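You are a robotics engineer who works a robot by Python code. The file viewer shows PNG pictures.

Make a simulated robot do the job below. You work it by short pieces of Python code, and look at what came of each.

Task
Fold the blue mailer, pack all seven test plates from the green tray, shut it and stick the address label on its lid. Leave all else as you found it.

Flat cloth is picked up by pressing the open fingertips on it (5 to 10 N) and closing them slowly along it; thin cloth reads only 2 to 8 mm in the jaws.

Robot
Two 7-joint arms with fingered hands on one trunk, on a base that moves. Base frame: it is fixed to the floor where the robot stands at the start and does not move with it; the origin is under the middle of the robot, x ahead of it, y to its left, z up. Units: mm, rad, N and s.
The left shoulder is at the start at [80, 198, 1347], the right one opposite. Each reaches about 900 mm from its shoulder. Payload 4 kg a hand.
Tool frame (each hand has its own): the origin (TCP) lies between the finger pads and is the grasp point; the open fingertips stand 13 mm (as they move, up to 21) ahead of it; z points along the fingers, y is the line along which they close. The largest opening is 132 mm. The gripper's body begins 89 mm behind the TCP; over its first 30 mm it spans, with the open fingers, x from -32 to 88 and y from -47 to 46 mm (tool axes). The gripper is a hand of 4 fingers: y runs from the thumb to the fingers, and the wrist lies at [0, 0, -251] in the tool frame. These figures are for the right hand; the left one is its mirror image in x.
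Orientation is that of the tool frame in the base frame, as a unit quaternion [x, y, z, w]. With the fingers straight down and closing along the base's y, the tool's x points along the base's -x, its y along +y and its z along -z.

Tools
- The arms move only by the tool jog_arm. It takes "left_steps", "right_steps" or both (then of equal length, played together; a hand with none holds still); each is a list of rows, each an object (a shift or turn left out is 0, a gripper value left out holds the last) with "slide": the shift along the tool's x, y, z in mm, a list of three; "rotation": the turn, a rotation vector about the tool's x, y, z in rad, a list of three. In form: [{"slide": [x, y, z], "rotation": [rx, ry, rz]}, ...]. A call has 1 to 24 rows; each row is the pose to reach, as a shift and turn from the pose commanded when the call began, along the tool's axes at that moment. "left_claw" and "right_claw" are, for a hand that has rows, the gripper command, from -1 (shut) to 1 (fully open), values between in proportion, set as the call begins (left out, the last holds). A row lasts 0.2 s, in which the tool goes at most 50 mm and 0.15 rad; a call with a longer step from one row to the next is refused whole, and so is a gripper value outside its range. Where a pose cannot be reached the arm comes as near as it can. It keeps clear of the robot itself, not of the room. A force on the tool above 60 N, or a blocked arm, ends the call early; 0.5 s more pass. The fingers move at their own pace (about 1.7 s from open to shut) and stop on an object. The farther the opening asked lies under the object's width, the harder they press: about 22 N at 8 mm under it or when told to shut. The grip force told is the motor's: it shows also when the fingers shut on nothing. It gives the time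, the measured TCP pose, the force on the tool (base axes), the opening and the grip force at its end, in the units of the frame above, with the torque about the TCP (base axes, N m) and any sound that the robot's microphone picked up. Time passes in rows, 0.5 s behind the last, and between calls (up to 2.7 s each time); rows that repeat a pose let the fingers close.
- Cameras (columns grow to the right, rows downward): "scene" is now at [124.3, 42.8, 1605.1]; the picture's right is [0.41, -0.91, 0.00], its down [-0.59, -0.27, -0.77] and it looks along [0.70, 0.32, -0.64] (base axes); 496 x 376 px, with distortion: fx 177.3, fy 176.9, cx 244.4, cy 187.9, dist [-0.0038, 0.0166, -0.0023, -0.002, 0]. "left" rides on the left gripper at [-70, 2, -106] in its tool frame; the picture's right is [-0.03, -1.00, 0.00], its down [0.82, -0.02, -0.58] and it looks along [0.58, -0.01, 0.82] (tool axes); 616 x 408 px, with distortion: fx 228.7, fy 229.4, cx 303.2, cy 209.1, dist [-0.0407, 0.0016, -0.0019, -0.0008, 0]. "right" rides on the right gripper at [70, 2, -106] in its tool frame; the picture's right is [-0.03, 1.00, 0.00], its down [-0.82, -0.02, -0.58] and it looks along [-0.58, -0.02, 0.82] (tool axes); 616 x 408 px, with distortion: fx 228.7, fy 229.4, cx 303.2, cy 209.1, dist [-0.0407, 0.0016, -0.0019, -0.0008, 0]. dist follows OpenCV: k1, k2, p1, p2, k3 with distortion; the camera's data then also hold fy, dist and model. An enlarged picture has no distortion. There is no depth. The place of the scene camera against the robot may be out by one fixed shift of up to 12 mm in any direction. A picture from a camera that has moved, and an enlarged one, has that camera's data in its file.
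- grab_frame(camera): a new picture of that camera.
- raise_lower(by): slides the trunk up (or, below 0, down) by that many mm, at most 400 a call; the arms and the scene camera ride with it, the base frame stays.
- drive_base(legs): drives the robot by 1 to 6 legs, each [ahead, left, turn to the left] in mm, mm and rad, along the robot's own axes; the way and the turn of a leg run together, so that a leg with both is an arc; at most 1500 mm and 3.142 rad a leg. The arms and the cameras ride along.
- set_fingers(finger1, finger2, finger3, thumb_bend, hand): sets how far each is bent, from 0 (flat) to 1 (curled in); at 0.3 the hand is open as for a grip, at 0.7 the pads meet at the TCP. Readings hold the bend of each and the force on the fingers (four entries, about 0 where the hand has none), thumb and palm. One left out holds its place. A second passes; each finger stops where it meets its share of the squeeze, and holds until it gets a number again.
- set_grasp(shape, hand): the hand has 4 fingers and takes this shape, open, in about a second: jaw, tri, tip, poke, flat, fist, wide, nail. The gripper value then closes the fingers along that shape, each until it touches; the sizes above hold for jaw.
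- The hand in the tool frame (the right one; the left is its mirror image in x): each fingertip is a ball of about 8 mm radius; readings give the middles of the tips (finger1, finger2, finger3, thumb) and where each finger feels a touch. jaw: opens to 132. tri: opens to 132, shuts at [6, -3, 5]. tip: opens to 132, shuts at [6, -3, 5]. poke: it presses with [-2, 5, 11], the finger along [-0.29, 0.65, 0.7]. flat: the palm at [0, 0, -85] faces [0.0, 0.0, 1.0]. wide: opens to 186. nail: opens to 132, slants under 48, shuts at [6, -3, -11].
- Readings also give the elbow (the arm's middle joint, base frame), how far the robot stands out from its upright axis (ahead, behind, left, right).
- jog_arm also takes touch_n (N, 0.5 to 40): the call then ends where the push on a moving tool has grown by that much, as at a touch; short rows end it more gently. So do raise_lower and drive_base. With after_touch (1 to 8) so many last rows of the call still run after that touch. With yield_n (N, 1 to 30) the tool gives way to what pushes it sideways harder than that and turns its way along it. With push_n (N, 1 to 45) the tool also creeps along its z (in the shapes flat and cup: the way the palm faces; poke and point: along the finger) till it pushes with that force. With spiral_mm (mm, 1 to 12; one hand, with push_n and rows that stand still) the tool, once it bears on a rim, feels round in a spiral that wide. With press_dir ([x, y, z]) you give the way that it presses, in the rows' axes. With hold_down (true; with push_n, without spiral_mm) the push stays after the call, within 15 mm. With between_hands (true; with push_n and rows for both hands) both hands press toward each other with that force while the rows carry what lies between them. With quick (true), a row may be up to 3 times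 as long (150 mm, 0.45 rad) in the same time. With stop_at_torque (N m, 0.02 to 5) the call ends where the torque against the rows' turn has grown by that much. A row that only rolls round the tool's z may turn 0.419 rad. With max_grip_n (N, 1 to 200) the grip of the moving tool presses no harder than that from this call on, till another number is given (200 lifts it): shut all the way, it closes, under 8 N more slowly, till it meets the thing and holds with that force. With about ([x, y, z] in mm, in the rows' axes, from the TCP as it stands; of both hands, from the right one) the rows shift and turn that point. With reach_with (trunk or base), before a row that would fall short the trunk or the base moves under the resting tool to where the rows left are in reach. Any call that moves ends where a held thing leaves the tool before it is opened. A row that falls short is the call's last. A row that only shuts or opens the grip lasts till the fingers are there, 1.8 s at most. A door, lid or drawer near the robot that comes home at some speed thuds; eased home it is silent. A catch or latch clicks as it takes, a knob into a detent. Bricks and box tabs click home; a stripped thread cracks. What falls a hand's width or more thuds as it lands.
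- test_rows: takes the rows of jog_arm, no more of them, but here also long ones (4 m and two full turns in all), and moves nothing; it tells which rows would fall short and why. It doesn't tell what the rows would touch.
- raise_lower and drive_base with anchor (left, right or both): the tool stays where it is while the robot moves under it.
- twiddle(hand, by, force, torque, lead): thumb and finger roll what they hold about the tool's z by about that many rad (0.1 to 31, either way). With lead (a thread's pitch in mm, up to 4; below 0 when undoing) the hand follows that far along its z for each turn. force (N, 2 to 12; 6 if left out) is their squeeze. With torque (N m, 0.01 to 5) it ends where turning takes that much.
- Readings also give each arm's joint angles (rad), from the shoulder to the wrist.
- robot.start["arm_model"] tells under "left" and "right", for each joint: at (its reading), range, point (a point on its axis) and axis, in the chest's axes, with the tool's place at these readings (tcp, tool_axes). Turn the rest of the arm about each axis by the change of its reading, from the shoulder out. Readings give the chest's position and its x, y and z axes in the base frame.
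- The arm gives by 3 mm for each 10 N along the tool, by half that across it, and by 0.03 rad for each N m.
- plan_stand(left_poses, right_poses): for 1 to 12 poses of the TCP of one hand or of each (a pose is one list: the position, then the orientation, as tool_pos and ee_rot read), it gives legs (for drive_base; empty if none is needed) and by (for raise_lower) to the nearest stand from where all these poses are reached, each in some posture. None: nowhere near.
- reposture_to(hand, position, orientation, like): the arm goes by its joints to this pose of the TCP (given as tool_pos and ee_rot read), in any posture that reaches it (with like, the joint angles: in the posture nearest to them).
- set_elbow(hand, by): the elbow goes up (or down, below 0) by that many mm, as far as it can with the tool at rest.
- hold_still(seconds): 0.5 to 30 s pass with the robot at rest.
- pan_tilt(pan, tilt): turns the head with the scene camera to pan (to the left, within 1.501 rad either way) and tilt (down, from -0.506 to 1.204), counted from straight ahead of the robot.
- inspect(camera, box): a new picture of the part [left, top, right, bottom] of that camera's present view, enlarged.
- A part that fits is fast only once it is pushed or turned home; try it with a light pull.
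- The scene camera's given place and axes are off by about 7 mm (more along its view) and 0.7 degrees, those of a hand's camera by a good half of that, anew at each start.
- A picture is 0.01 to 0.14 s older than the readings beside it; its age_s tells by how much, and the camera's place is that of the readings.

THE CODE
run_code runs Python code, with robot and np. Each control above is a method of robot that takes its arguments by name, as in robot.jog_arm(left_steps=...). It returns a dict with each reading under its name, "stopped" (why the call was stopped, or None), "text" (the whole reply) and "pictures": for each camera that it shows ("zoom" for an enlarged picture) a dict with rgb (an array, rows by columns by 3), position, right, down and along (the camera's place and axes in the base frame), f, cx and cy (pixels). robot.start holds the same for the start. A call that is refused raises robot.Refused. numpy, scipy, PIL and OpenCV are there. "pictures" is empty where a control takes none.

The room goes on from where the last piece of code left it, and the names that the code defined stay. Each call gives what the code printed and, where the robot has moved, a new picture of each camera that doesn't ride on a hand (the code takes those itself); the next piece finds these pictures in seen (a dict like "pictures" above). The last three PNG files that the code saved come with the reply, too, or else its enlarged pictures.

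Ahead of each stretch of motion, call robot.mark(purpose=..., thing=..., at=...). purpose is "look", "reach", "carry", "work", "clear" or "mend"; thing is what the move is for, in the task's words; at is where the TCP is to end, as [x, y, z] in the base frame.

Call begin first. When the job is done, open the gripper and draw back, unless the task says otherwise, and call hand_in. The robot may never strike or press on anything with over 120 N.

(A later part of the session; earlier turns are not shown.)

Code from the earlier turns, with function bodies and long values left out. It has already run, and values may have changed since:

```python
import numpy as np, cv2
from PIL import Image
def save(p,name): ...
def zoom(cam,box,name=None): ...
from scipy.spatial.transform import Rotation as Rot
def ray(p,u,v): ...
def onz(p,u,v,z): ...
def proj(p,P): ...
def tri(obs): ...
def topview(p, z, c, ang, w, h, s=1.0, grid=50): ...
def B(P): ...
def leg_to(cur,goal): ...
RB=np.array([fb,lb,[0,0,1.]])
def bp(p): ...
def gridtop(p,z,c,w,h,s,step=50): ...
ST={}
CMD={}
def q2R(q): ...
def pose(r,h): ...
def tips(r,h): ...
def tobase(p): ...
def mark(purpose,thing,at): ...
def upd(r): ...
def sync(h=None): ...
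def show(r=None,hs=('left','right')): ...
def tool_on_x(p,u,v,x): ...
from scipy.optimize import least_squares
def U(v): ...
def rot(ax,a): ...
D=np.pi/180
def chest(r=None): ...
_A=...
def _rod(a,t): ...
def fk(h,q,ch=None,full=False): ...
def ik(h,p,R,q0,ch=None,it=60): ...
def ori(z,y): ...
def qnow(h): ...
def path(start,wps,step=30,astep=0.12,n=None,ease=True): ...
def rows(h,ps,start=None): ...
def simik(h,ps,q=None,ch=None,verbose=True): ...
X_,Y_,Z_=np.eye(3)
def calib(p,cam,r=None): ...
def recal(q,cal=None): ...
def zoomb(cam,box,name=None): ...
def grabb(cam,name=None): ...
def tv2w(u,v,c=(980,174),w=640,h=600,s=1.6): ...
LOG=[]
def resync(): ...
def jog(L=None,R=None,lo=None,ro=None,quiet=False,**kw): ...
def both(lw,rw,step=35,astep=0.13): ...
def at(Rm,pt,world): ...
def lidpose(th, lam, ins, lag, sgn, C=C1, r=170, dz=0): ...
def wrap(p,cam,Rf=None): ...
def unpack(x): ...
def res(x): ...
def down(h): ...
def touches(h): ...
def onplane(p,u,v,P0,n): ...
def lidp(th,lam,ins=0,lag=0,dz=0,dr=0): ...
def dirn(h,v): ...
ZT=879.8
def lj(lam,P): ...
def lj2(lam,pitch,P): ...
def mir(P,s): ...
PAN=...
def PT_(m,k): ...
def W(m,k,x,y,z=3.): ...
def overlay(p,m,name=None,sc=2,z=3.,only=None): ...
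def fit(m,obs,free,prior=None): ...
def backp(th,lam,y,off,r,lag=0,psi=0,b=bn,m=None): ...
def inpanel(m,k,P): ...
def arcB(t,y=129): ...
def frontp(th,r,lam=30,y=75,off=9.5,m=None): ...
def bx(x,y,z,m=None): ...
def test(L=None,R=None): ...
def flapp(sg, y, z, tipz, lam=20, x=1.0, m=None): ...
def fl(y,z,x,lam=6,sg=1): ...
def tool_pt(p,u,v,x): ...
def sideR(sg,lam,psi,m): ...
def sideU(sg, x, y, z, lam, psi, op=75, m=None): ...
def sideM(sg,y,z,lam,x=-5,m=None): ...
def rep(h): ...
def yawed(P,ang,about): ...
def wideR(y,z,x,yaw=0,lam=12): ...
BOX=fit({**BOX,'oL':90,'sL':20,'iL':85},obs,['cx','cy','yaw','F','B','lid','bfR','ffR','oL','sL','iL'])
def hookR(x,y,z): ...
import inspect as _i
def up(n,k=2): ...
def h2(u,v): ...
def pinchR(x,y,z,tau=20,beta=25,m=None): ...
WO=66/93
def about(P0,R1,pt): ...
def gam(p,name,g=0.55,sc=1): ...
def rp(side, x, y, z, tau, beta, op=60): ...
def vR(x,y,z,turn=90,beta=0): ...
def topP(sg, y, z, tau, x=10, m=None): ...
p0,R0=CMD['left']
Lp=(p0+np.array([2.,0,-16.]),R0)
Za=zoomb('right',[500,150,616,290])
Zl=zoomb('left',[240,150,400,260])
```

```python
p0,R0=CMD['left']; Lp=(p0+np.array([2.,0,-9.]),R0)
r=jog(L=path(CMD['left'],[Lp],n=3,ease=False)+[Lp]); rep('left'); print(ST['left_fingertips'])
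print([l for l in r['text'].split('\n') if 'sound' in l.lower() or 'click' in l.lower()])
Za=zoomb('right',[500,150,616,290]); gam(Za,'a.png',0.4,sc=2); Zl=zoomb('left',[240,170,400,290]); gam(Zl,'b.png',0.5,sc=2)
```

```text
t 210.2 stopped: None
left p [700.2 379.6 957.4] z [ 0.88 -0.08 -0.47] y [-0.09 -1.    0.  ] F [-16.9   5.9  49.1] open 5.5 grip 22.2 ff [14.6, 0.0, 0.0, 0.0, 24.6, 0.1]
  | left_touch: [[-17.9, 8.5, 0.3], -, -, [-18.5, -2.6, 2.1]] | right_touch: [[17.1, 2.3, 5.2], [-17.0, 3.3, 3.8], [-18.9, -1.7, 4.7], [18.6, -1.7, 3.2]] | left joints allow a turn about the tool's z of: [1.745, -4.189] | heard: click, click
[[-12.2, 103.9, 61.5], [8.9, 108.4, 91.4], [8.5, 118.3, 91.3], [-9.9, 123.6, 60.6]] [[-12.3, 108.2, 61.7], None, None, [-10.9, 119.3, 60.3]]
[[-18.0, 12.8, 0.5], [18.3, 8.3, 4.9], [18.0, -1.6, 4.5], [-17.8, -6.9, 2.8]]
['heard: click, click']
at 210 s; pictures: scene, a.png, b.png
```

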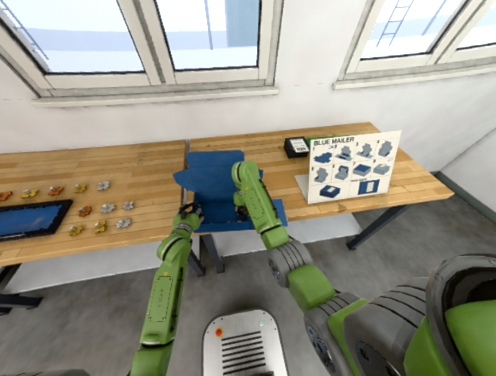

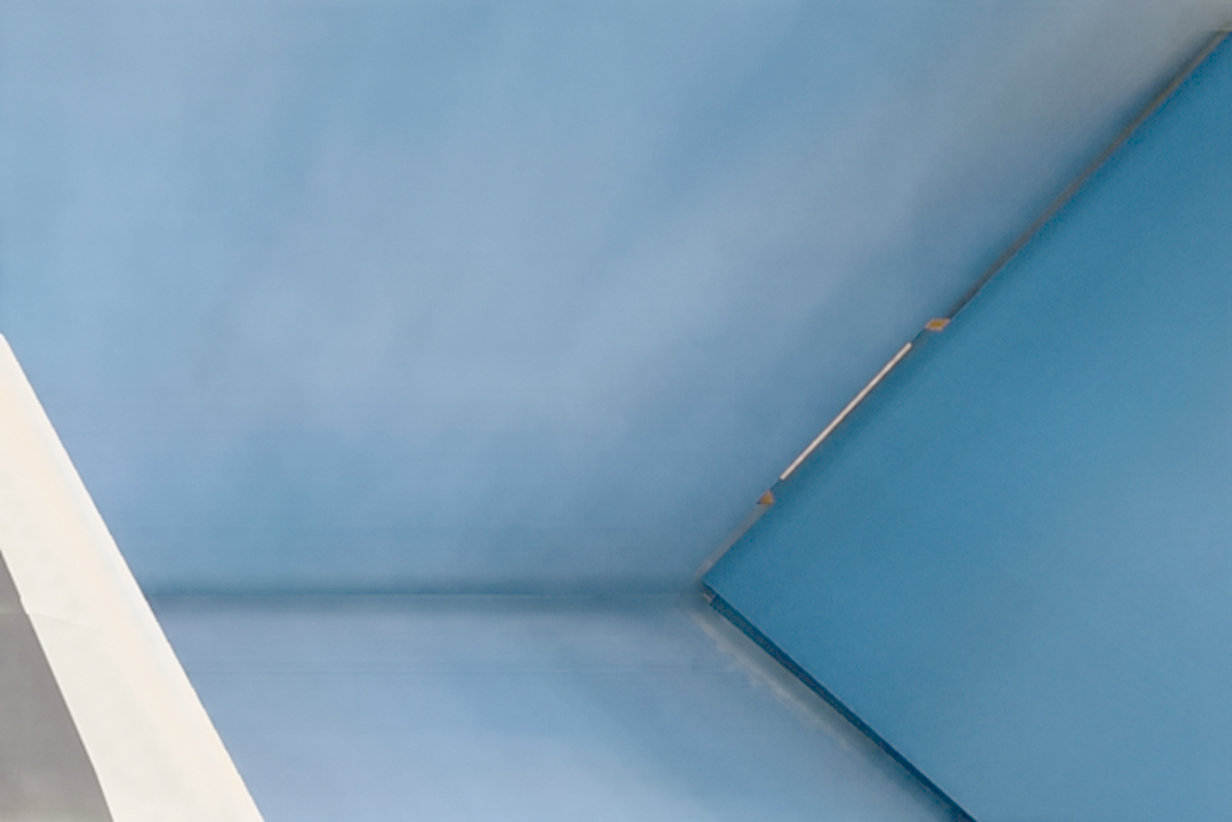

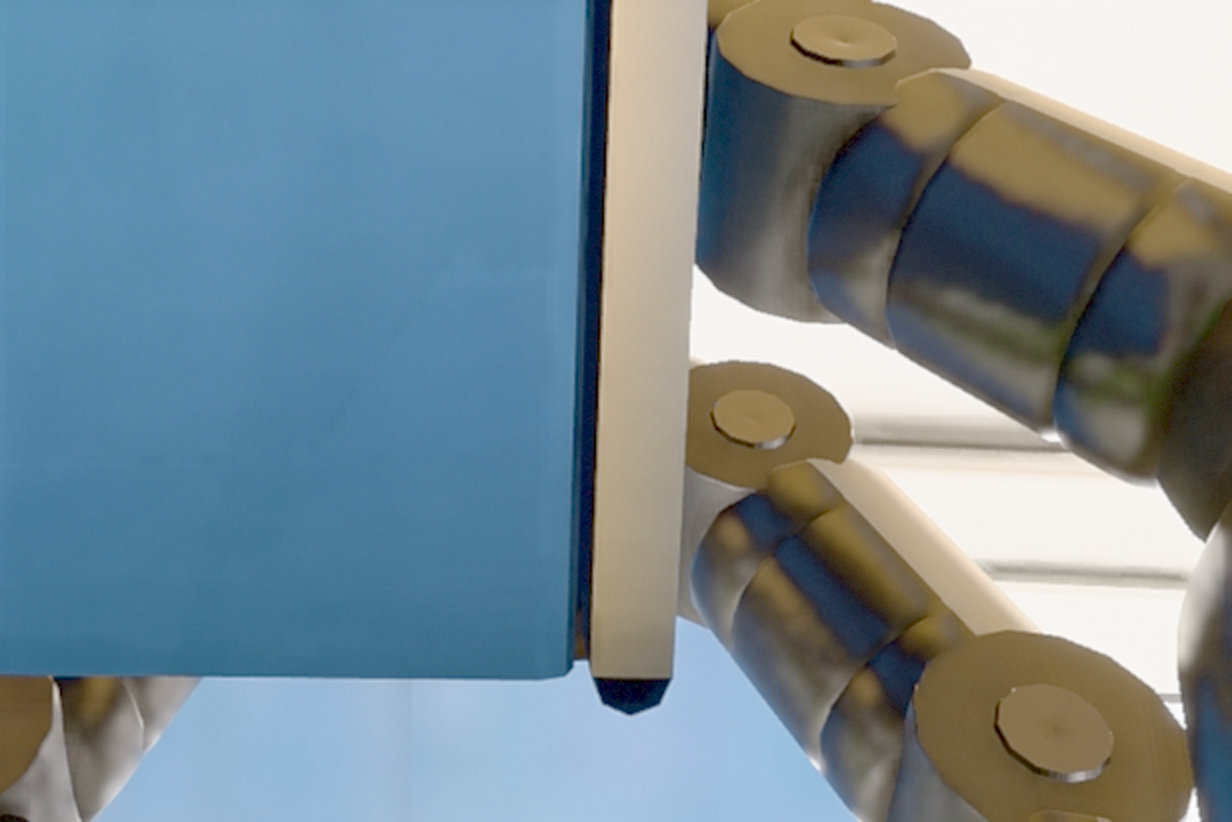

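```python
print(_A['right'][5].round(2).tolist(), qnow('right').round(2), ST['robot x, y, heading'], chest()[0])
Gr=grabb('right'); overlay(Gr,{**BOX,'B':90,'F':90},'a.png',only=['base','B','F','oR','iR'])
def sU(*a): return sideU(-1,*a)
def plan_right():
    app=[sU(18,72,60,0,0),sU(15,85,102,8,3),sU(-30,170,122,28,20),sU(-98,272,70,50,38),sU(-112,300,0,60,45),sU(-92,288,-30,60,45),sU(-63,262,-30,60,45)]
    lift=[sU(-63,261,-5,60,45),sU(-63,255,20,60,45),sU(-63,246,45,60,45),sU(-63,232,72,59,43),sU(-63,214,96,57,36),sU(-63,200,103,54,26),sU(-63,192,110,50,14),sU(-60,183,118,48,0),sU(-52,174,124,47,-5),sU(-35,160,131,46,-5),sU(-15,140,136,45,-3),sU(0,120,138,45,0),sU(6,102,137,45,0),sU(8,86,133,45,0),sU(10,69,116,44,0),sU(12,61.5,97,41,0)]
    fin=[sideM(-1,95.5,56.5,31,x=-3),sideM(-1,99.5,45,18,x=-3),sideM(-1,106,36.5,7,x=-3),topP(-1,116.5,98,58)]
    return app,lift,fin
app,lift,fin=plan_right()
A1=path(CMD['right'],app,step=40,astep=0.14); A2=path(A1[-1],lift,step=22,astep=0.12); A3=path(A2[-1],fin,step=20)
print(len(A1),len(A2),len(A3))
Q=simik('right',A1+A2+A3); print(Q[::4].round(2))
test(R=A1); test(R=A1+A2+A3)
```

```text
[[-1.87, 1.87], [-1.15, 2.16], [-0.45, 1.66], [0.03, 2.57], [-2.86, 2.86], [-2.86, 2.86], [-3.0, 3.0]] [-0.24  0.11  0.78  0.96  2.28  2.33  1.01] [28.2, 289.0, 0.412] [ 137.06230784  251.19049299 1351.7       ]
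14 21 15
right 50 worst 186.8 mm 0.906 rad @16 q_end [-0.44 -0.04 -0.24  2.24  2.3   1.27  1.76]
[[-0.22  0.12  0.82  0.93  2.23  2.4   0.96]
 [ 0.12 -0.22  1.    1.31  2.49  2.59  0.91]
 [ 0.69  0.42 -0.45  2.57  2.86  2.69  0.85]
 [ 0.71  0.42 -0.45  2.56  2.86  2.66  0.97]
 [ 0.59 -1.15  1.66  0.95  2.86  2.56  1.1 ]
 [ 0.54  0.13  0.2   2.27  2.86  2.79  1.09]
 [ 0.5   0.25 -0.21  1.98  2.86  2.81  0.53]
 [ 0.33  0.    0.81  1.09  2.79  2.76  0.39]
 [ 0.15  0.34  0.13  1.6   2.86  2.66  0.76]
 [ 0.02  0.51 -0.21  1.71  2.75  2.49  0.88]
 [-0.18  0.53 -0.19  1.71  2.17  2.63  0.79]
 [-0.28  0.23 -0.17  2.09  2.34  2.05  1.2 ]
 [-0.42 -0.01 -0.23  2.24  2.33  1.35  1.68]]
right hand would fall short: row 8, 9, 10, 11, 12, 13, 14 (row 8: joint 5 at its end (1 is at the shoulder); short by 11.0 mm and 0.035 rad; another posture of the arm reaches the last pose; with reach_with the robot looks for a place from which the rows are in reach)
right hand would fall short: row 5, 6, 7, 8, 9, 10, 11, 12, 13, 16, 17 (row 5: joint 5 at its end (1 is at the shoulder); short by 86.0 mm and 0.332 rad; another posture of the arm reaches the last pose; with reach_with the robot looks for a place from which the rows are in reach)
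at 210 s; pictures: scene, a.png
```

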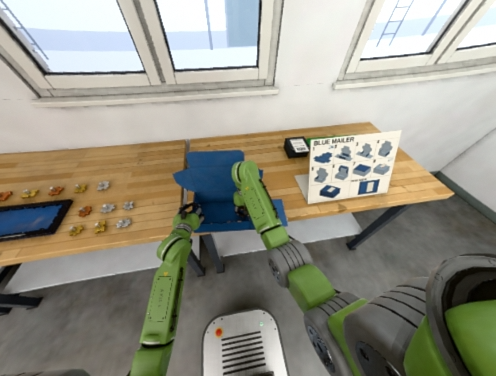

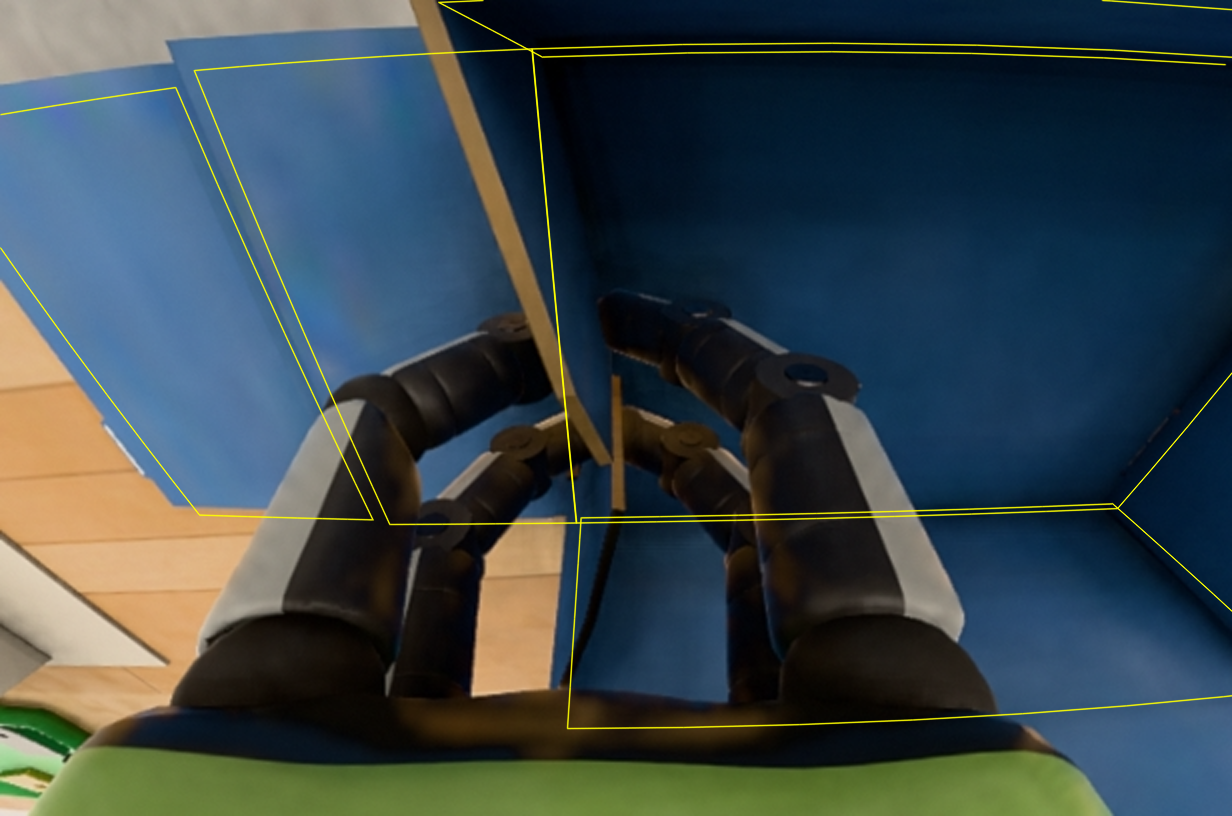

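```python
at_,pt_,ax_,tcp_,Rt_,rg_=_A['right']
print(np.round(at_,2)); print(np.round(pt_,0)); print(np.round(ax_,2)); print(tcp_)
rng=np.random.default_rng(0)
def postures(h,P,n=40,ch=None):
    rg=_A[h][5]; out=[]
    for i in range(n):
        q,e,a=ik(h,P[0],P[1],rng.uniform(rg[:,0],rg[:,1]),ch,it=120)
        if e<1 and a<0.01: out.append(q)
    return out
def follow(h,ps,q,ch=None):
    w=0; Q=[]
    for p,R in ps:
        q,e,a=ik(h,p,R,q,ch); w=max(w,e+200*a); Q.append(q)
    return w,np.array(Q)
S=postures('right',A2[0])
for q in sorted(S,key=lambda q:q[4]):
    w,Q=follow('right',A2+A3,q); w2,Q2=follow('right',A1[::-1],q)
    print(q.round(2),round(w,1),Q[-1].round(2),'| back',round(w2,1),Q2[-1].round(2))
```

```text
[-0.49 -0.18  1.6   0.64  1.85  2.86  0.77]
[[  78. -199.  100.]
 [  78. -199.    0.]
 [  52. -212. -165.]
 [ 203. -131. -154.]
 [ 294.  -82. -140.]
 [ 455.    4.  -42.]
 [ 455.    4. -112.]]
[[ 0.    0.   -1.  ]
 [ 0.47 -0.88  0.  ]
 [ 0.47 -0.88  0.  ]
 [ 0.47 -0.88  0.  ]
 [ 0.78  0.42  0.47]
 [ 0.62  0.6  -0.5 ]
 [ 0.    0.   -1.  ]]
[ 455.6    4.5 -293.1]
[ 0.75 -0.11 -0.17  1.75 -2.62  1.72  1.01] 145.4 [-0.12 -1.15  1.66  0.88 -2.86  0.34  1.23] | back 177.0 [ 0.05 -0.35  1.66  0.03 -2.86  1.31  1.  ]
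[ 0.75  0.01 -0.4   1.86 -2.62  1.72  1.01] 185.6 [-0.03 -0.09 -0.45  2.27 -2.86  0.68  1.08] | back 215.0 [ 0.14  0.33 -0.45  1.88 -2.86  1.65  1.01]
[ 0.75 -0.2   0.01  1.65 -2.62  1.72  1.01] 145.4 [-0.12 -1.15  1.66  0.88 -2.86  0.34  1.23] | back 177.0 [ 0.05 -0.35  1.66  0.03 -2.86  1.31  1.  ]
[ 0.75 -0.23  0.06  1.63 -2.62  1.72  1.01] 145.4 [-0.12 -1.15  1.66  0.88 -2.86  0.34  1.23] | back 177.0 [ 0.05 -0.35  1.66  0.03 -2.86  1.31  1.  ]
[ 0.75 -0.44  0.51  1.33 -2.59  1.67  0.97] 145.4 [-0.12 -1.15  1.66  0.88 -2.86  0.34  1.23] | back 177.0 [ 0.05 -0.35  1.66  0.03 -2.86  1.31  1.  ]
[ 0.75 -0.47  0.57  1.29 -2.59  1.67  0.96] 145.4 [-0.12 -1.15  1.66  0.88 -2.86  0.34  1.23] | back 177.0 [ 0.05 -0.35  1.66  0.03 -2.86  1.31  1.  ]
[ 0.75 -0.74  1.65  0.03 -2.37  1.42  0.66] 145.4 [-0.12 -1.15  1.66  0.88 -2.86  0.34  1.23] | back 177.0 [ 0.05 -0.35  1.66  0.03 -2.86  1.31  1.  ]
[ 0.75 -0.59  0.83  1.07  1.56 -1.62 -1.25] 0.0 [-0.44 -0.55  0.71  1.68 -0.21 -1.14 -0.65] | back 0.2 [-0.22  0.06  1.01  0.74  0.83 -2.28 -0.44]
[ 0.75 -0.57  0.8   1.1   1.56 -1.63 -1.24] 0.0 [-0.44 -0.53  0.68  1.7  -0.21 -1.15 -0.66] | back 0.2 [-0.22  0.07  0.98  0.77  0.84 -2.3  -0.43]
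[ 0.75 -0.56  0.77  1.12  1.56 -1.63 -1.23] 0.0 [-0.44 -0.52  0.65  1.72 -0.2  -1.15 -0.66] | back 0.2 [-0.22  0.07  0.96  0.79  0.85 -2.32 -0.42]
[ 0.75 -0.77  1.47  0.37  1.56 -1.48 -1.54] 0.3 [-0.44 -0.82  1.19  1.32 -0.32 -0.98 -0.6 ] | back 0.2 [-0.22  0.01  1.22  0.49  0.74 -2.14 -0.53]
[ 0.75 -0.77  1.5   0.32  1.56 -1.47 -1.56] 0.3 [-0.44 -0.82  1.19  1.32 -0.32 -0.98 -0.6 ] | back 0.2 [-0.22  0.01  1.22  0.49  0.74 -2.14 -0.53]
[ 0.75 -0.37  0.36  1.44  1.57 -1.69 -1.13] 0.0 [-0.44 -0.28  0.23  1.99 -0.15 -1.24 -0.68] | back 0.2 [-0.22  0.24  0.53  1.18  1.03 -2.55 -0.25]
[ 0.75 -0.35  0.32  1.47  1.57 -1.7  -1.12] 0.2 [-0.44 -0.27  0.2   2.   -0.15 -1.24 -0.68] | back 0.2 [-0.22  0.26  0.47  1.22  1.05 -2.58 -0.23]
[ 0.75 -0.34  0.3   1.48  1.57 -1.7  -1.11] 0.2 [-0.44 -0.27  0.2   2.   -0.15 -1.24 -0.68] | back 0.2 [-0.22  0.28  0.44  1.24  1.06 -2.59 -0.22]
[ 0.75 -0.31  0.24  1.52  1.57 -1.7  -1.11] 0.0 [-0.44 -0.27  0.21  2.   -0.15 -1.24 -0.68] | back 0.2 [-0.22  0.32  0.35  1.31  1.09 -2.63 -0.19]
[ 0.75 -0.2   0.01  1.65  1.57 -1.72 -1.08] 0.2 [-0.44 -0.28  0.22  1.99 -0.15 -1.24 -0.68] | back 0.2 [-0.22  0.36  0.26  1.37  1.12 -2.66 -0.16]
[ 0.75 -0.14 -0.11  1.72  1.58 -1.72 -1.07] 0.1 [-0.44 -0.31  0.27  1.96 -0.16 -1.23 -0.67] | back 0.2 [-0.22  0.36  0.26  1.37  1.12 -2.66 -0.16]
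[ 0.75 -0.08 -0.24  1.78  1.58 -1.72 -1.07] 0.2 [-0.44 -0.31  0.28  1.96 -0.16 -1.23 -0.67] | back 0.3 [-0.22  0.36  0.26  1.37  1.12 -2.66 -0.16]
at 210 s; pictures: none, as the robot has not moved
```

```python
def handpts(h,p,R,op=75):
    s=1 if h=='right' else -1; o=op/2+8; k=max(52,o+8)
    L=[(x,y,z,r) for x in (-18,18) for sy in (-1,1) for (y,z,r) in ((sy*o,5,8),(sy*(o+7),-18,9),(sy*k,-52,11),(sy*32,-92,14))]
    L+=[(s*70,0,-106,22),(s*45,0,-115,15),(-s*42,0,-105,12),(-s*42,0,-140,12),(0,0,-120,42),(0,0,-175,40),(0,0,-251,58)]
    L=np.array(L,float); return L[:,:3]@R.T+p,L[:,3]
def d_rect(P,o,u,v):
    a=np.clip((P-o)@u/(u@u),0,1); b=np.clip((P-o)@v/(v@v),0,1); return np.linalg.norm(P-(o+a[:,None]*u+b[:,None]*v),axis=1)
def d_box(P,lo,hi): return np.linalg.norm(np.maximum(np.maximum(np.array(lo)-P,P-np.array(hi)),0),axis=1)
CARD=(np.array([683,-150,885.]),np.array([155,0,254.]),np.array([0,-420,0.]))
def d_panel(P,m,k):
    R,t=PT_(m,k); Q=(P-t)@R; poly=np.array(PAN[k][3],np.float32)
    d2=np.array([max(0,-cv2.pointPolygonTest(poly,(float(a),float(b)),True)) for a,b in Q[:,:2]])
    return np.hypot(d2,np.maximum(np.abs(Q[:,2]-1.5)-1.5,0))
def clear(h,ps,op=75,m=None,panels=None):
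    m=m or BOX; o={}
    for i,(p,R) in enumerate(ps):
        P,r=handpts(h,p,R,op)
        ds={'card':d_rect(P,*CARD),'bench':d_box(P,[634,-850,840],[1280,422,ZT])}
        for k in (panels if panels is not None else PAN): ds[k]=d_panel(P,m,k)
        for k,d in ds.items():
            j=int(np.argmin(d-r)); v=float((d-r)[j])
            if k not in o or v<o[k][0]: o[k]=(round(v),i,j)
    return {k:v for k,v in sorted(o.items(),key=lambda kv:kv[1][0]) if v[0]<80}
BOX.update(B=86.,F=86.,oL=90.,sL=90.,iL=90.,lid=2.)
for S_,E_ in [(sU(-110,200,150,10,30),sU(-150,330,60,60,45)),(sU(-150,230,160,30,70),sU(-150,330,60,60,45)),(sU(-160,250,150,45,80),sU(-140,320,40,60,45))]:
    w,Q=follow('right',path(CMD['right'],[sU(18,72,60,0,0),sU(15,85,102,5,3),S_],step=40),qnow('right')); qS=Q[-1]
    qE,e,a=ik('right',*E_,np.array([0.75,-0.45,0.6,1.25,1.56,-1.65,-1.2]))
    ps=[fk('right',qS+t*(qE-qS)) for t in np.linspace(0,1,13)]
    print(round(w,1),qS.round(2),qE.round(2)); print(np.array([p for p,R in ps]).round().astype(int).tolist()); print(clear('right',ps))
```

```text
0.2 [ 0.13 -0.83  1.57  1.4   2.02  2.86  0.83] [ 1.17 -0.67  0.86  1.39  1.88 -2.33 -0.86]
[[526, 46, 1027], [536, -72, 1012], [544, -179, 1029], [552, -261, 1069], [565, -312, 1119], [583, -330, 1166], [605, -319, 1195], [626, -285, 1200], [639, -236, 1176], [635, -182, 1126], [609, -131, 1057], [558, -87, 979], [483, -57, 903]]
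{}
0.0 [ 0.19 -0.74  0.61  2.45  2.51  2.34  1.93] [ 1.17 -0.67  0.86  1.39  1.88 -2.33 -0.86]
[[479, 53, 1022], [516, -51, 1026], [534, -143, 1057], [541, -212, 1105], [545, -252, 1158], [553, -261, 1204], [568, -245, 1231], [587, -213, 1231], [604, -174, 1200], [608, -134, 1142], [592, -100, 1066], [550, -73, 982], [483, -57, 903]]
{}
11.2 [ 0.12 -0.98  0.37  2.57  2.86  1.44  2.52] [ 1.11 -0.64  0.79  1.38  1.8  -2.21 -0.95]
[[477, 46, 1002], [516, -29, 1022], [538, -91, 1057], [551, -134, 1098], [560, -154, 1137], [569, -153, 1165], [580, -138, 1176], [592, -114, 1166], [600, -88, 1133], [599, -67, 1082], [584, -52, 1017], [549, -46, 948], [494, -48, 883]]
{'iR': (59, 11, 0)}
at 210 s; pictures: none, as the robot has not moved
```

```python
c0,cR0=chest()
def chs(f,l,z=None,th=0.): return (np.array([f,l,c0[2] if z is None else z]),rot(Z_,th)@np.eye(3))
def lifts(psi0=45,lam0=60):
    k=psi0/45
    return [sU(-63,262,-30,lam0,psi0),sU(-63,255,20,lam0,psi0),sU(-63,232,72,lam0-1,psi0-2),sU(-63,214,96,lam0-3,36*k),sU(-63,200,103,54,26*k),sU(-63,192,110,50,14*k),sU(-60,183,118,48,0),sU(-52,174,124,47,-5),sU(-15,140,136,45,-3),sU(0,120,138,45,0),sU(8,86,133,45,0),sU(12,61.5,97,41,0),sideM(-1,95.5,56.5,31,x=-3),sideM(-1,106,36.5,7,x=-3),topP(-1,116.5,98,58)]
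for f,l in [(137,50),(137,-20),(137,-100),(60,-20),(60,-100),(200,-100)]:
  for psi0 in (45,55):
    ch=chs(f,l); ps=path(sU(15,85,102,5,3),[sU(-30,170,122,28,20),sU(-98,272,70,50,38),sU(-112,300,0,60,psi0)]+lifts(psi0),step=30)
    q0,e,a=ik('right',*ps[0],qnow('right'),ch); w,Q=follow('right',ps,q0,ch)
    qL,eL,aL=ik('left',*pose(ST,'left'),qnow('left'),ch)
    print(f,l,psi0,'err',round(w,1),'q5max',Q[:,4].max().round(2),'q6max',Q[:,5].max().round(2),'n@lim',int((Q[:,4]>2.85).sum()),'q4max',Q[:,3].max().round(2),'| L',round(eL+200*aL,1),qL.round(2))
```

```text
137 50 45 err 484.0 q5max 2.86 q6max 2.73 n@lim 26 q4max 2.57 | L 0.0 [ 0.53 -0.37  0.53  1.66  0.98 -1.12 -2.03]
137 50 55 err 208.1 q5max 2.86 q6max 2.65 n@lim 28 q4max 2.57 | L 0.0 [ 0.53 -0.37  0.53  1.66  0.98 -1.12 -2.03]
137 -20 45 err 596.3 q5max 2.86 q6max 2.59 n@lim 26 q4max 2.57 | L 0.0 [ 0.7  -0.23  0.51  1.54  1.15 -1.26 -2.13]
137 -20 55 err 566.4 q5max 2.86 q6max 2.59 n@lim 27 q4max 2.57 | L 0.0 [ 0.7  -0.23  0.51  1.54  1.15 -1.26 -2.13]
137 -100 45 err 139.6 q5max 2.86 q6max 2.28 n@lim 27 q4max 2.29 | L 0.0 [ 0.85 -0.04  0.47  1.35  1.29 -1.37 -2.23]
137 -100 55 err 450.9 q5max 2.86 q6max 2.39 n@lim 27 q4max 2.51 | L 0.0 [ 0.85 -0.04  0.47  1.35  1.29 -1.37 -2.23]
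60 -20 45 err 582.8 q5max 2.86 q6max 2.57 n@lim 29 q4max 2.57 | L 0.0 [ 0.58 -0.02  0.46  1.33  1.04 -1.12 -2.11]
60 -20 55 err 570.8 q5max 2.86 q6max 2.6 n@lim 31 q4max 2.36 | L 0.0 [ 0.58 -0.02  0.46  1.33  1.04 -1.12 -2.11]
60 -100 45 err 812.4 q5max 2.86 q6max 2.45 n@lim 28 q4max 2.24 | L 0.1 [ 0.73  0.17  0.4   1.15  1.19 -1.2  -2.25]
60 -100 55 err 613.4 q5max 2.86 q6max 2.15 n@lim 30 q4max 2.24 | L 0.1 [ 0.73  0.17  0.4   1.15  1.19 -1.2  -2.25]
200 -100 45 err 51.8 q5max 2.86 q6max 2.3 n@lim 21 q4max 2.41 | L 0.1 [ 0.99 -0.17  0.51  1.47  1.39 -1.52 -2.24]
200 -100 55 err 82.9 q5max 2.86 q6max 2.3 n@lim 21 q4max 2.4 | L 0.1 [ 0.99 -0.17  0.51  1.47  1.39 -1.52 -2.24]
at 210 s; pictures: none, as the robot has not moved
```

```python
def resync():
    for h in ('left','right'):
        p,R=pose(ST,h); F=RB@np.array(ST.get(h+'_mean force',ST[h+'_force']),float)
        if np.linalg.norm(F)>3: continue
        dp=np.linalg.norm(p-CMD[h][0]); da=np.linalg.norm(Rot.from_matrix(R.T@CMD[h][1]).as_rotvec())
        CMD[h]=(p if dp>3.5 else CMD[h][0], R if da>0.04 else CMD[h][1])
t_=topP(1,116.5,59,58); CMD['left']=(t_[0]+np.array([4.,0,0]),t_[1])
print('R cmd',inpanel(BOX,'base',CMD['right'][0]),inpanel(BOX,'base',pose(ST,'right')[0]))
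def arm4(Wc,pitch,h='right',ch=None):
    # q1..q4 for a wrist centre and forearm pitch
    def res(x):
        p,R,P,AX=fk(h,np.r_[x,0,0,0],ch,True); return np.r_[p-251*R[:,2]-Wc,300*(x[1:].sum()-np.pi/2-pitch*D)]
    rg=_A[h][5]; s=least_squares(res,[0,-0.3,0.6,1.3],bounds=(rg[:4,0],rg[:4,1])); return s.x,np.linalg.norm(s.fun)
def swing(pitch,Wc=np.array([440,-40,1130.])):
    qa,e=arm4(Wc,pitch)
    key=[np.r_[qa,2.45,0.45,1.2],np.r_[qa,2.35,0.15,0.95],np.r_[qa,2.3,-0.15,0.65],np.r_[qa,2.15,-0.45,0.3],np.r_[arm4(Wc+[-10,-40,-50],pitch)[0],1.8,-1.0,-0.4]]
    return [fk('right',q) for q in key],e,qa
for pitch in (-25,-15,-5,5,15):
    ks,e,qa=swing(pitch)
    ps=path(CMD['right'],[sU(18,72,60,0,0),sU(12,82,104,4,40)]+ks+[sU(-125,312,10,60,45),sU(-92,288,-30,60,45)],step=45,astep=0.14)
    print(pitch,round(e,1),qa.round(2),len(ps),[k[0].round().astype(int).tolist() for k in ks]); print(clear('right',ps[3:]))
    a={'right_steps':rows('right',[sU(18,72,60,0,0),sU(12,82,104,4,40)]+ks+[sU(-125,312,10,60,45),sU(-92,288,-30,60,45)])}
    print(robot.test_rows(**a)['text'].split('\n')[0])
```

```text
R cmd [  -4.7 -108.8   24. ] [  -3.5 -108.6   25.4]
-25 99.7 [ 0.37 -1.15  1.66  0.86] 51 [[623, -170, 933], [660, -153, 984], [686, -112, 1028], [697, -52, 1053], [655, 6, 984]]
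{'iR': (4, 39, 0), 'ffR': (10, 5, 12), 'bench': (13, 13, 12), 'F': (17, 2, 8), 'bfR': (19, 4, 4), 'sR': (43, 39, 8), 'card': (44, 17, 4), 'oR': (47, 39, 8), 'wR': (55, 0, 18), 'lid': (56, 0, 6), 'B': (59, 0, 4), 'tuck': (59, 0, 22), 'base': (71, 0, 12)}
right hand would fall short: row 5, 6, 7, 8, 9 (row 5: the arm would meet the robot's body; short by 52.0 mm and 0.471 rad; another posture of the arm reaches the last pose; with reach_with the robot looks for a place from which the rows are in reach)
-15 64.3 [ 0.37 -1.15  1.66  0.94] 51 [[640, -176, 978], [672, -158, 1032], [694, -116, 1077], [704, -55, 1101], [665, 0, 1023]]
{'ffR': (12, 2, 8), 'iR': (14, 40, 0), 'F': (17, 2, 8), 'bfR': (24, 4, 4), 'bench': (45, 40, 0), 'card': (49, 14, 4), 'wR': (55, 0, 18), 'lid': (56, 0, 6), 'sR': (58, 40, 8), 'B': (59, 0, 4), 'tuck': (59, 0, 22), 'oR': (62, 40, 8), 'base': (71, 0, 12)}
right hand would fall short: row 5, 6, 7, 8, 9 (row 5: joint 5 at its end (1 is at the shoulder); short by 37.0 mm and 0.349 rad; another posture of the arm reaches the last pose; with reach_with the robot looks for a place from which the rows are in reach)
-5 32.0 [ 0.37 -1.15  1.64  1.06] 51 [[650, -181, 1025], [678, -160, 1081], [696, -117, 1126], [704, -55, 1148], [668, -3, 1061]]
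{'ffR': (12, 2, 8), 'F': (17, 2, 8), 'iR': (22, 41, 0), 'bfR': (29, 4, 4), 'bench': (49, 47, 4), 'wR': (55, 0, 18), 'lid': (56, 0, 6), 'B': (59, 0, 4), 'tuck': (59, 0, 22), 'card': (62, 14, 4), 'sR': (67, 47, 12), 'oR': (68, 0, 8), 'base': (71, 0, 12)}
right hand would fall short: row 5, 6, 7, 8, 9 (row 5: the arm would meet the robot's body; short by 48.0 mm and 0.436 rad; another posture of the arm reaches the last pose; with reach_with the robot looks for a place from which the rows are in reach)
5 0.0 [ 0.37 -1.15  1.49  1.32] 51 [[642, -178, 1072], [663, -154, 1130], [677, -109, 1174], [682, -46, 1195], [669, -3, 1089]]
{'ffR': (12, 2, 8), 'F': (16, 2, 8), 'iR': (26, 47, 5), 'bfR': (32, 0, 4), 'bench': (49, 47, 4), 'lid': (56, 0, 6), 'wR': (56, 0, 18), 'B': (59, 0, 4), 'tuck': (59, 0, 22), 'sR': (67, 47, 12), 'oR': (68, 0, 8), 'base': (72, 0, 12)}
right hand would fall short: row 5, 6, 7, 8, 9 (row 5: the arm would meet the robot's body; short by 52.0 mm and 0.454 rad; another posture of the arm reaches the last pose; with reach_with the robot looks for a place from which the rows are in reach)
15 0.0 [ 0.37 -0.86  1.04  1.64] 52 [[648, -180, 1114], [660, -153, 1173], [667, -105, 1216], [669, -41, 1233], [666, -1, 1118]]
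{'ffR': (12, 2, 8), 'F': (17, 2, 8), 'iR': (26, 48, 5), 'bfR': (32, 0, 4), 'bench': (49, 48, 4), 'wR': (55, 0, 18), 'lid': (56, 0, 6), 'B': (59, 0, 4), 'tuck': (59, 0, 22), 'sR': (67, 48, 12), 'oR': (68, 0, 8), 'base': (71, 0, 12)}
right hand would fall short: row 5, 6, 7, 8, 9 (row 5: the arm would meet the robot's body; short by 32.0 mm and 0.297 rad; another posture of the arm reaches the last pose; with reach_with the robot looks for a place from which the rows are in reach)
at 210 s; pictures: scene
```

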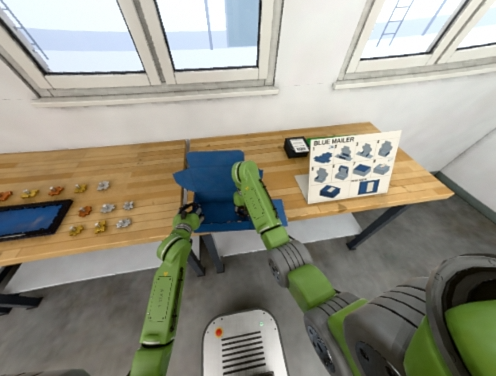

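```python
RS=rot(Z_,-15*D)@rot(Y_,-18*D)@ori(-Z_,Y_)
S_=(np.array([520.,-30,1020]),RS)
Rr=path(CMD['right'],[sU(16,70,55,0,0),sU(14,78,100,2,3),(np.array([630.,90,1005]),rot(Z_,-8*D)@rot(Y_,-8*D)@ori(-Z_,Y_)),S_],step=42,astep=0.13)
Lh=topP(1,116.5,74,58)
print(len(Rr),clear('right',Rr,60,panels=['F','ffR','bfR','wR','B']))
if test(R=Rr):
    mark('clear','right corner flaps of the blue mailer',S_[0])
    r=jog(L=path(CMD['left'],[Lh],n=3,ease=False),R=[CMD['right']]+Rr,ro=75*WO); rep('left'); print(qnow('right').round(2))
    Gr=grabb('right'); overlay(Gr,BOX,'a.png')
    Z1=zoomb('scene',[170,160,310,260]); overlay(Z1,BOX,'c.png')
```

```text
9 {'ffR': (23, 2, 12), 'bfR': (25, 1, 4), 'bench': (30, 0, 4), 'wR': (35, 0, 18), 'F': (36, 3, 12), 'B': (58, 0, 4)}
every row is in reach
t 213.9 stopped: None
left p [699.8 377.4 958.5] z [ 0.86 -0.08 -0.5 ] y [-0.09 -1.    0.  ] F [ 1.2  1.4 25. ] open 4.6 grip 22.4 ff [13.6, 0.1, 0.0, 0.0, 19.5, 0.0]
right p [ 519.2  -30.4 1015. ] z [ 0.3  -0.08 -0.95] y [0.26 0.97 0.01] F [ 0.1  0.5 -0.2] open 74.5 grip 0.0 ff [0.0, 0.0, 0.0, 0.0, 0.0, 0.0]
  | left_touch: [[-18.1, 7.9, 0.2], -, -, [-17.4, -2.1, 3.6]] | left joints allow a turn about the tool's z of: [1.745, -4.189] | right joints allow a turn about the tool's z of: [2.618, 0.0]
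[[-12.8, 101.7, 62.8], [9.1, 106.1, 92.2], [8.7, 116.0, 92.1], [-10.5, 121.4, 61.8]] [[-13.0, 106.6, 62.9], None, None, [-9.7, 116.6, 61.8]]
[ 0.26 -0.74  1.12  1.92  2.06  2.63  0.48]
at 214 s; pictures: scene, a.png, c.png
```

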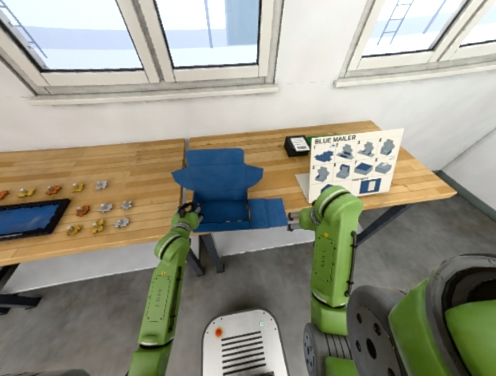

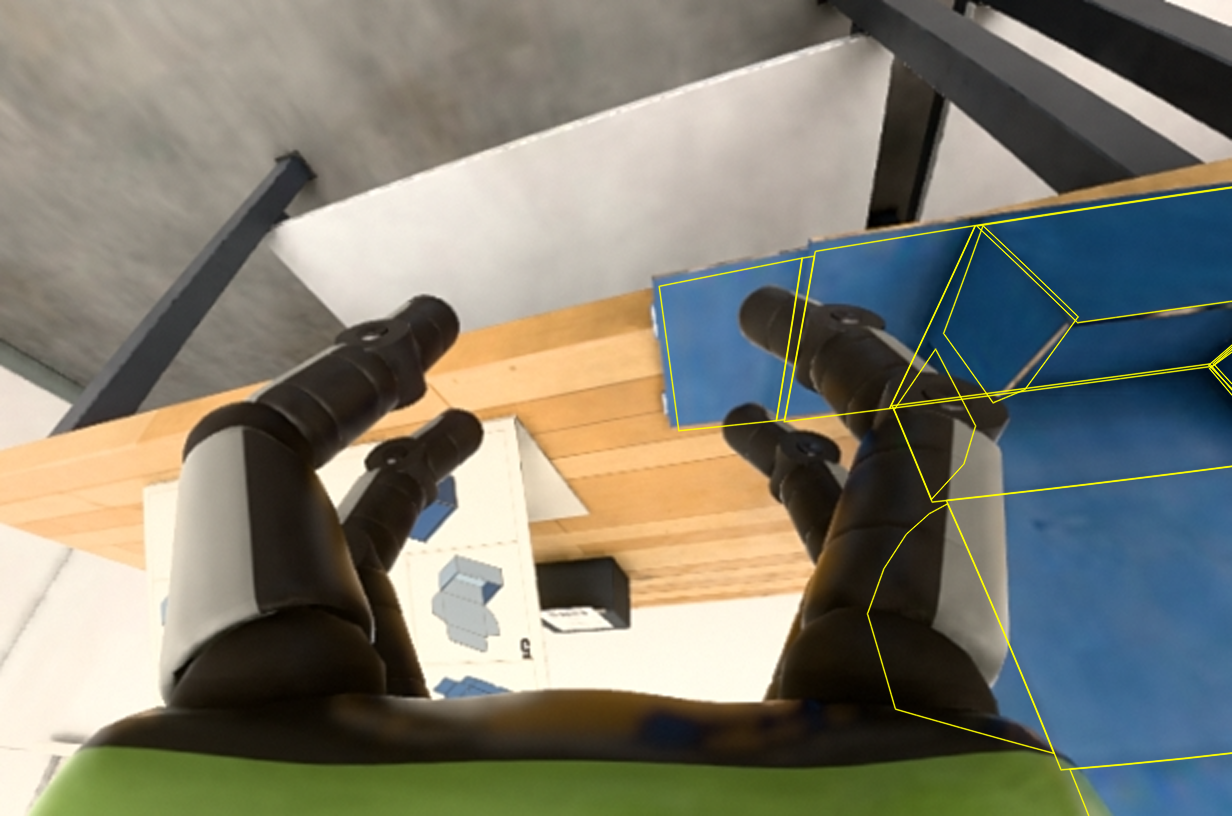

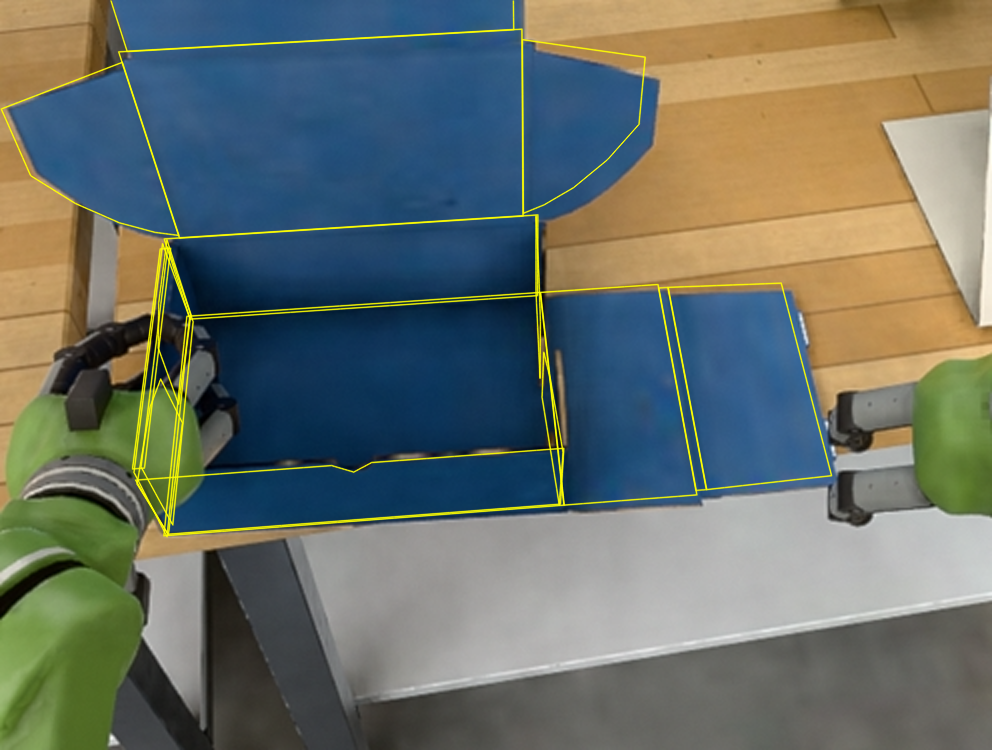

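```python
obs=[(Z1,'base',(-81,121.5,0),h2(165,534)),(Z1,'oR',(-79.5,-201.5),h2(702,504)),(Z1,'iR',(-73.6,-286.5),h2(835,483)),(Z1,'iR',(73.6,-286.5),h2(791,291)),(Z1,'B',(160.5,-118),h2(545,221)),(Z1,'wR',(282,-180.3),h2(659,80)),(Z1,'wL',(282,180.3),h2(8,108)),(Z1,'F',(-159.8,-117.5,1.5),h2(565,449)),(Z1,'ffR',(-141.5,-191.5,1.5),h2(557,352)),
(Gr,'iR',(-73.6,-286.5),h2(653,277)),(Gr,'oR',(-79.5,-201.5),h2(808,242)),(Gr,'iR',(73.6,-286.5),h2(670,427))]
BOX.update(fit(BOX,obs,['cx','cy','yaw','F','B','lid','wR','wL','ffR'],prior={'lid':3,'wL':3}))
qS=qnow('right')
for E_ in [sU(-135,318,75,60,45),sU(-150,320,110,65,55),sU(-125,310,40,60,45)]:
    for seed in ([0.75,-0.45,0.6,1.25,1.56,-1.65,-1.2],[0.75,-0.75,1.0,1.25,1.56,-1.65,-1.2]):
        qE,e,a=ik('right',*E_,np.array(seed))
        ps=[fk('right',qS+t*(qE-qS)) for t in np.linspace(0,1,13)]; P=np.array([p for p,R in ps]); u=U(P[-1]-P[0]); dev=np.linalg.norm(np.cross(P-P[0],u),axis=1).max()
        print(E_[0].round(),qE.round(2),round(e,1),'dev',round(dev),P[6].round(),clear('right',ps))
```

```text
{'cx': 693.5, 'cy': 259.5, 'yaw': -6.3, 'F': 88.6, 'B': 88.0, 'lid': 1.3, 'wR': 1.1, 'wL': 1.8, 'ffR': 90.2} res [0, 1, -1, -1, 1, 1, 0, -1, 1, 0, 0, 0, 1, 0, 1, 0, 0, 1, 1, 0, 2, 1, 1, 0]
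[492. -45. 918.] [ 1.13 -0.75  0.91  1.48  1.88 -2.3  -0.8 ] 0.0 dev 313 [ 571. -296. 1236.] {}
[492. -45. 918.] [ 1.13 -0.9   1.19  1.26  1.81 -2.22 -0.93] 0.0 dev 318 [ 571. -307. 1223.] {}
[479. -38. 951.] [ 1.25 -0.92  0.91  1.65  1.92 -2.22 -0.8 ] 0.0 dev 324 [ 529. -306. 1235.] {}
[479. -38. 951.] [ 1.25 -1.1   1.2   1.43  1.86 -2.15 -0.94] 0.0 dev 327 [ 529. -316. 1221.] {}
[503. -38. 883.] [ 1.08 -0.69  0.81  1.44  1.78 -2.15 -0.94] 0.1 dev 299 [ 575. -303. 1202.] {'iR': (52, 11, 8), 'bench': (65, 11, 0)}
[503. -38. 883.] [ 1.08 -0.83  1.09  1.21  1.73 -2.09 -1.05] 0.0 dev 304 [ 576. -312. 1191.] {'iR': (54, 11, 8), 'bench': (63, 11, 0)}
at 214 s; pictures: none, as the robot has not moved
```

```python
def repost(h,P,like=None):
    a=dict(hand=h,position=tobase(P[0]),orientation=[float(v) for v in Rot.from_matrix(RB.T@P[1]).as_quat()])
    if like is not None: a['like']=[float(v) for v in like]
    r=upd(robot.reposture_to(**a)); LOG.append(r); sync(h); show(hs=[h]); print(qnow(h).round(2)); return r
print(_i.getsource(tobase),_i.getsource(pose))
E_=(np.array([505.,-50,985]),sideR(-1,58,45,BOX))
qE,e,a=ik('right',*E_,np.array([0.9,-0.75,0.9,1.4,1.7,-2.0,-1.0])); print(qE.round(2),e)
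mark('reach','right side wall of the blue mailer',sU(-63,262,-30,60,45)[0])
try: r=repost('right',E_,qE)
except robot.Refused as ex: print('refused',ex)
```

```text
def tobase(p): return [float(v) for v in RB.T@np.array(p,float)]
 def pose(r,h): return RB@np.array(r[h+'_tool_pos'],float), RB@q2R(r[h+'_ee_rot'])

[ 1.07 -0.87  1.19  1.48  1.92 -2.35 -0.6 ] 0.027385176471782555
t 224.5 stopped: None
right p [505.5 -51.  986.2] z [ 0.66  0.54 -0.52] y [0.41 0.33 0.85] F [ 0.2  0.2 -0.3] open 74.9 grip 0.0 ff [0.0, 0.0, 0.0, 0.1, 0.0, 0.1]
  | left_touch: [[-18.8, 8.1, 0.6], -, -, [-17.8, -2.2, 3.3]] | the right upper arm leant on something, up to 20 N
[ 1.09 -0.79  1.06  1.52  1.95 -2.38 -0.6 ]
at 225 s; pictures: scene
```

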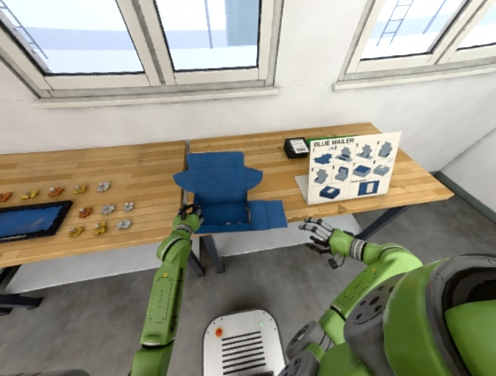

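```python
print(ST['right_elbow'],RB@np.array(ST['right_elbow']),chest()[0])
p,R,P,AX=fk('right',qnow('right'),full=True); print(P.round())
Z1=zoomb('scene',[170,120,410,260]); im=overlay(Z1,BOX)
for q_ in [(683,-150,885),(838,-149,1139),(683,-570,885),(838,-570,1139)]:
    u,v=(proj(Z1,q_)[0]+.5)*2-.5; cv2.drawMarker(im,(int(u),int(v)),(255,0,0),cv2.MARKER_CROSS,12,1)
Image.fromarray(im).save('c.png')
app=[sU(-120,305,10,60,45),sU(-95,290,-28,60,45),sU(-63,262,-30,60,45)]
_,lift,fin=plan_right()
A1=path(CMD['right'],app,step=35,astep=0.14); A2=path(A1[-1],lift,step=22,astep=0.12); A3=path(A2[-1],fin,step=20)
print(len(A1),clear('right',A1,panels=['oR','iR','F']))
test(R=A1); test(R=A1+A2+A3)
```

```text
[148.4, 167.9, 1086.2] [ 205.06421854   90.34177481 1086.2       ] [ 143.07660957  249.18845036 1356.4       ]
[[ 217.   49. 1457.]
 [ 218.   49. 1357.]
 [ 165.  156. 1238.]
 [ 200.   86. 1086.]
 [ 247.   -6. 1072.]
 [ 338. -187. 1117.]
 [ 384. -149. 1080.]]
8 {'iR': (3, 7, 5), 'bench': (24, 7, 4), 'oR': (39, 7, 12)}
every row is in reach
every row is in reach
at 225 s; pictures: scene, c.png
```

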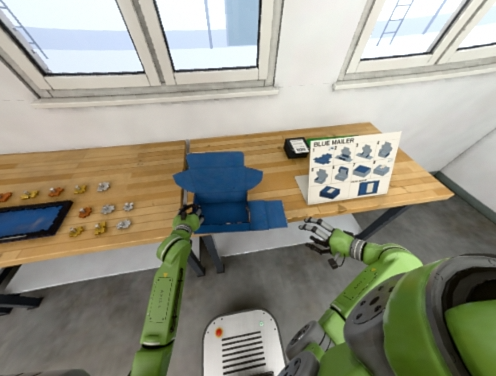

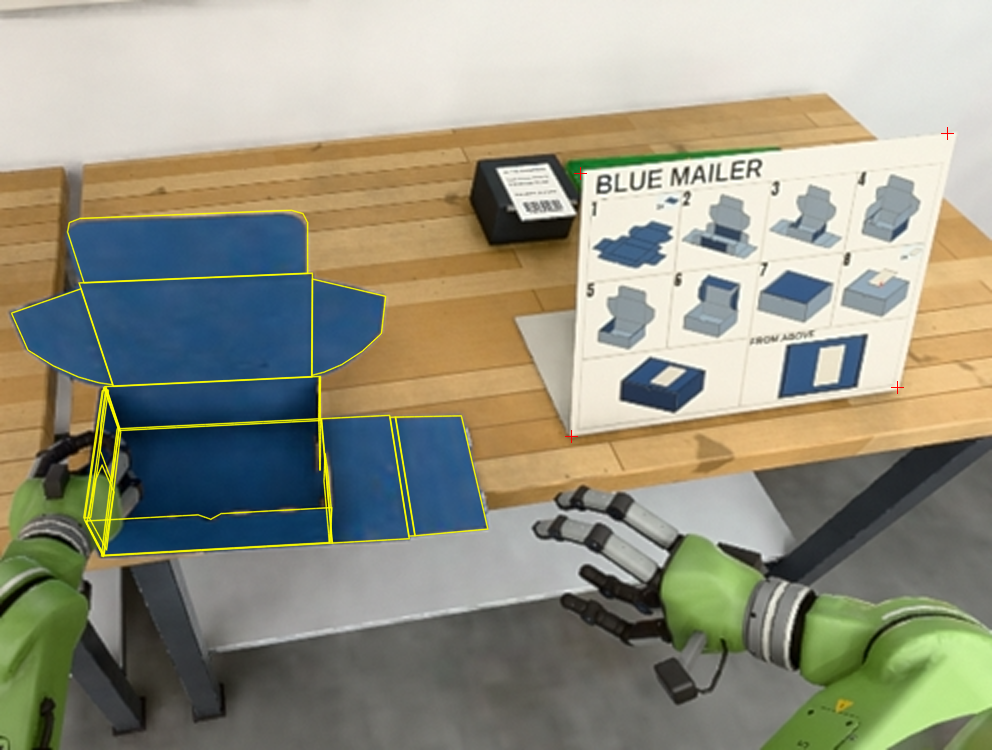

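```python
r=jog(R=A1); rep('right')
Gr=grabb('right'); overlay(Gr,BOX,'a.png')
if not r['stopped'] and np.linalg.norm(ST['right_force'])<2.5:
    B1=path(CMD['right'],lift[:6],step=22,astep=0.1)
    mark('work','right side wall of the blue mailer (fold up)',lift[11][0])
    r=jog(R=B1); rep('right'); show(hs=['left'])
    Gr=grabb('right'); overlay(Gr,{**BOX,'oR':55},'b.png')
    Z1=zoomb('scene',[170,160,310,260]); overlay(Z1,{**BOX,'oR':55},'c.png')
```

```text
t 226.6 stopped: None
right p [567.5   3.5 809.4] z [ 0.68  0.53 -0.51] y [0.4  0.31 0.86] F [ 0.3  0.1 -0.6] open 74.9 grip 0.0 ff [0.0, 0.0, 0.0, 0.0, 0.0, 0.1]
  | left_touch: [[-18.0, 8.2, 0.9], -, -, [-17.9, -1.7, 2.4]] | right joints allow a turn about the tool's z of: [2.967, -1.745]
[[-89.7, -235.6, -33.1], [-65.7, -261.8, -33.7], [-96.5, -293.5, -111.7], [-123.1, -268.9, -111.8]] []
t 228.9 stopped: None
right p [579.2  49.8 953. ] z [ 0.43  0.68 -0.59] y [0.32 0.5  0.8 ] F [ 0.4 -1.   0.3] open 75.0 grip 0.0 ff [0.0, 1.1, 0.0, 0.0, 0.1, 0.0]
  | left_touch: [[-18.5, 8.0, 2.5], -, -, [-18.3, -2.5, 2.7]] | right_touch: [-, [-14.1, 52.3, 8.6], -, -] | right joints allow a turn about the tool's z of: [1.222, -2.443]
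[[-92.5, -184.4, 107.4], [-61.2, -201.3, 106.9], [-83.8, -248.4, 33.9], [-116.9, -233.8, 34.0]] [None, [-61.2, -193.2, 110.2], None, None]
t 228.9 stopped: None
left p [699.7 377.5 958.5] z [ 0.87 -0.08 -0.49] y [-0.09 -1.    0.  ] F [ 0.5  3.2 24.9] open 4.7 grip 21.5 ff [13.7, 0.0, 0.0, 0.1, 18.7, 0.1]
  | left_touch: [[-18.5, 8.0, 2.5], -, -, [-18.3, -2.5, 2.7]] | right_touch: [-, [-14.1, 52.3, 8.6], -, -] | right joints allow a turn about the tool's z of: [1.222, -2.443]
at 229 s; pictures: scene, a.png, b.png, c.png
```

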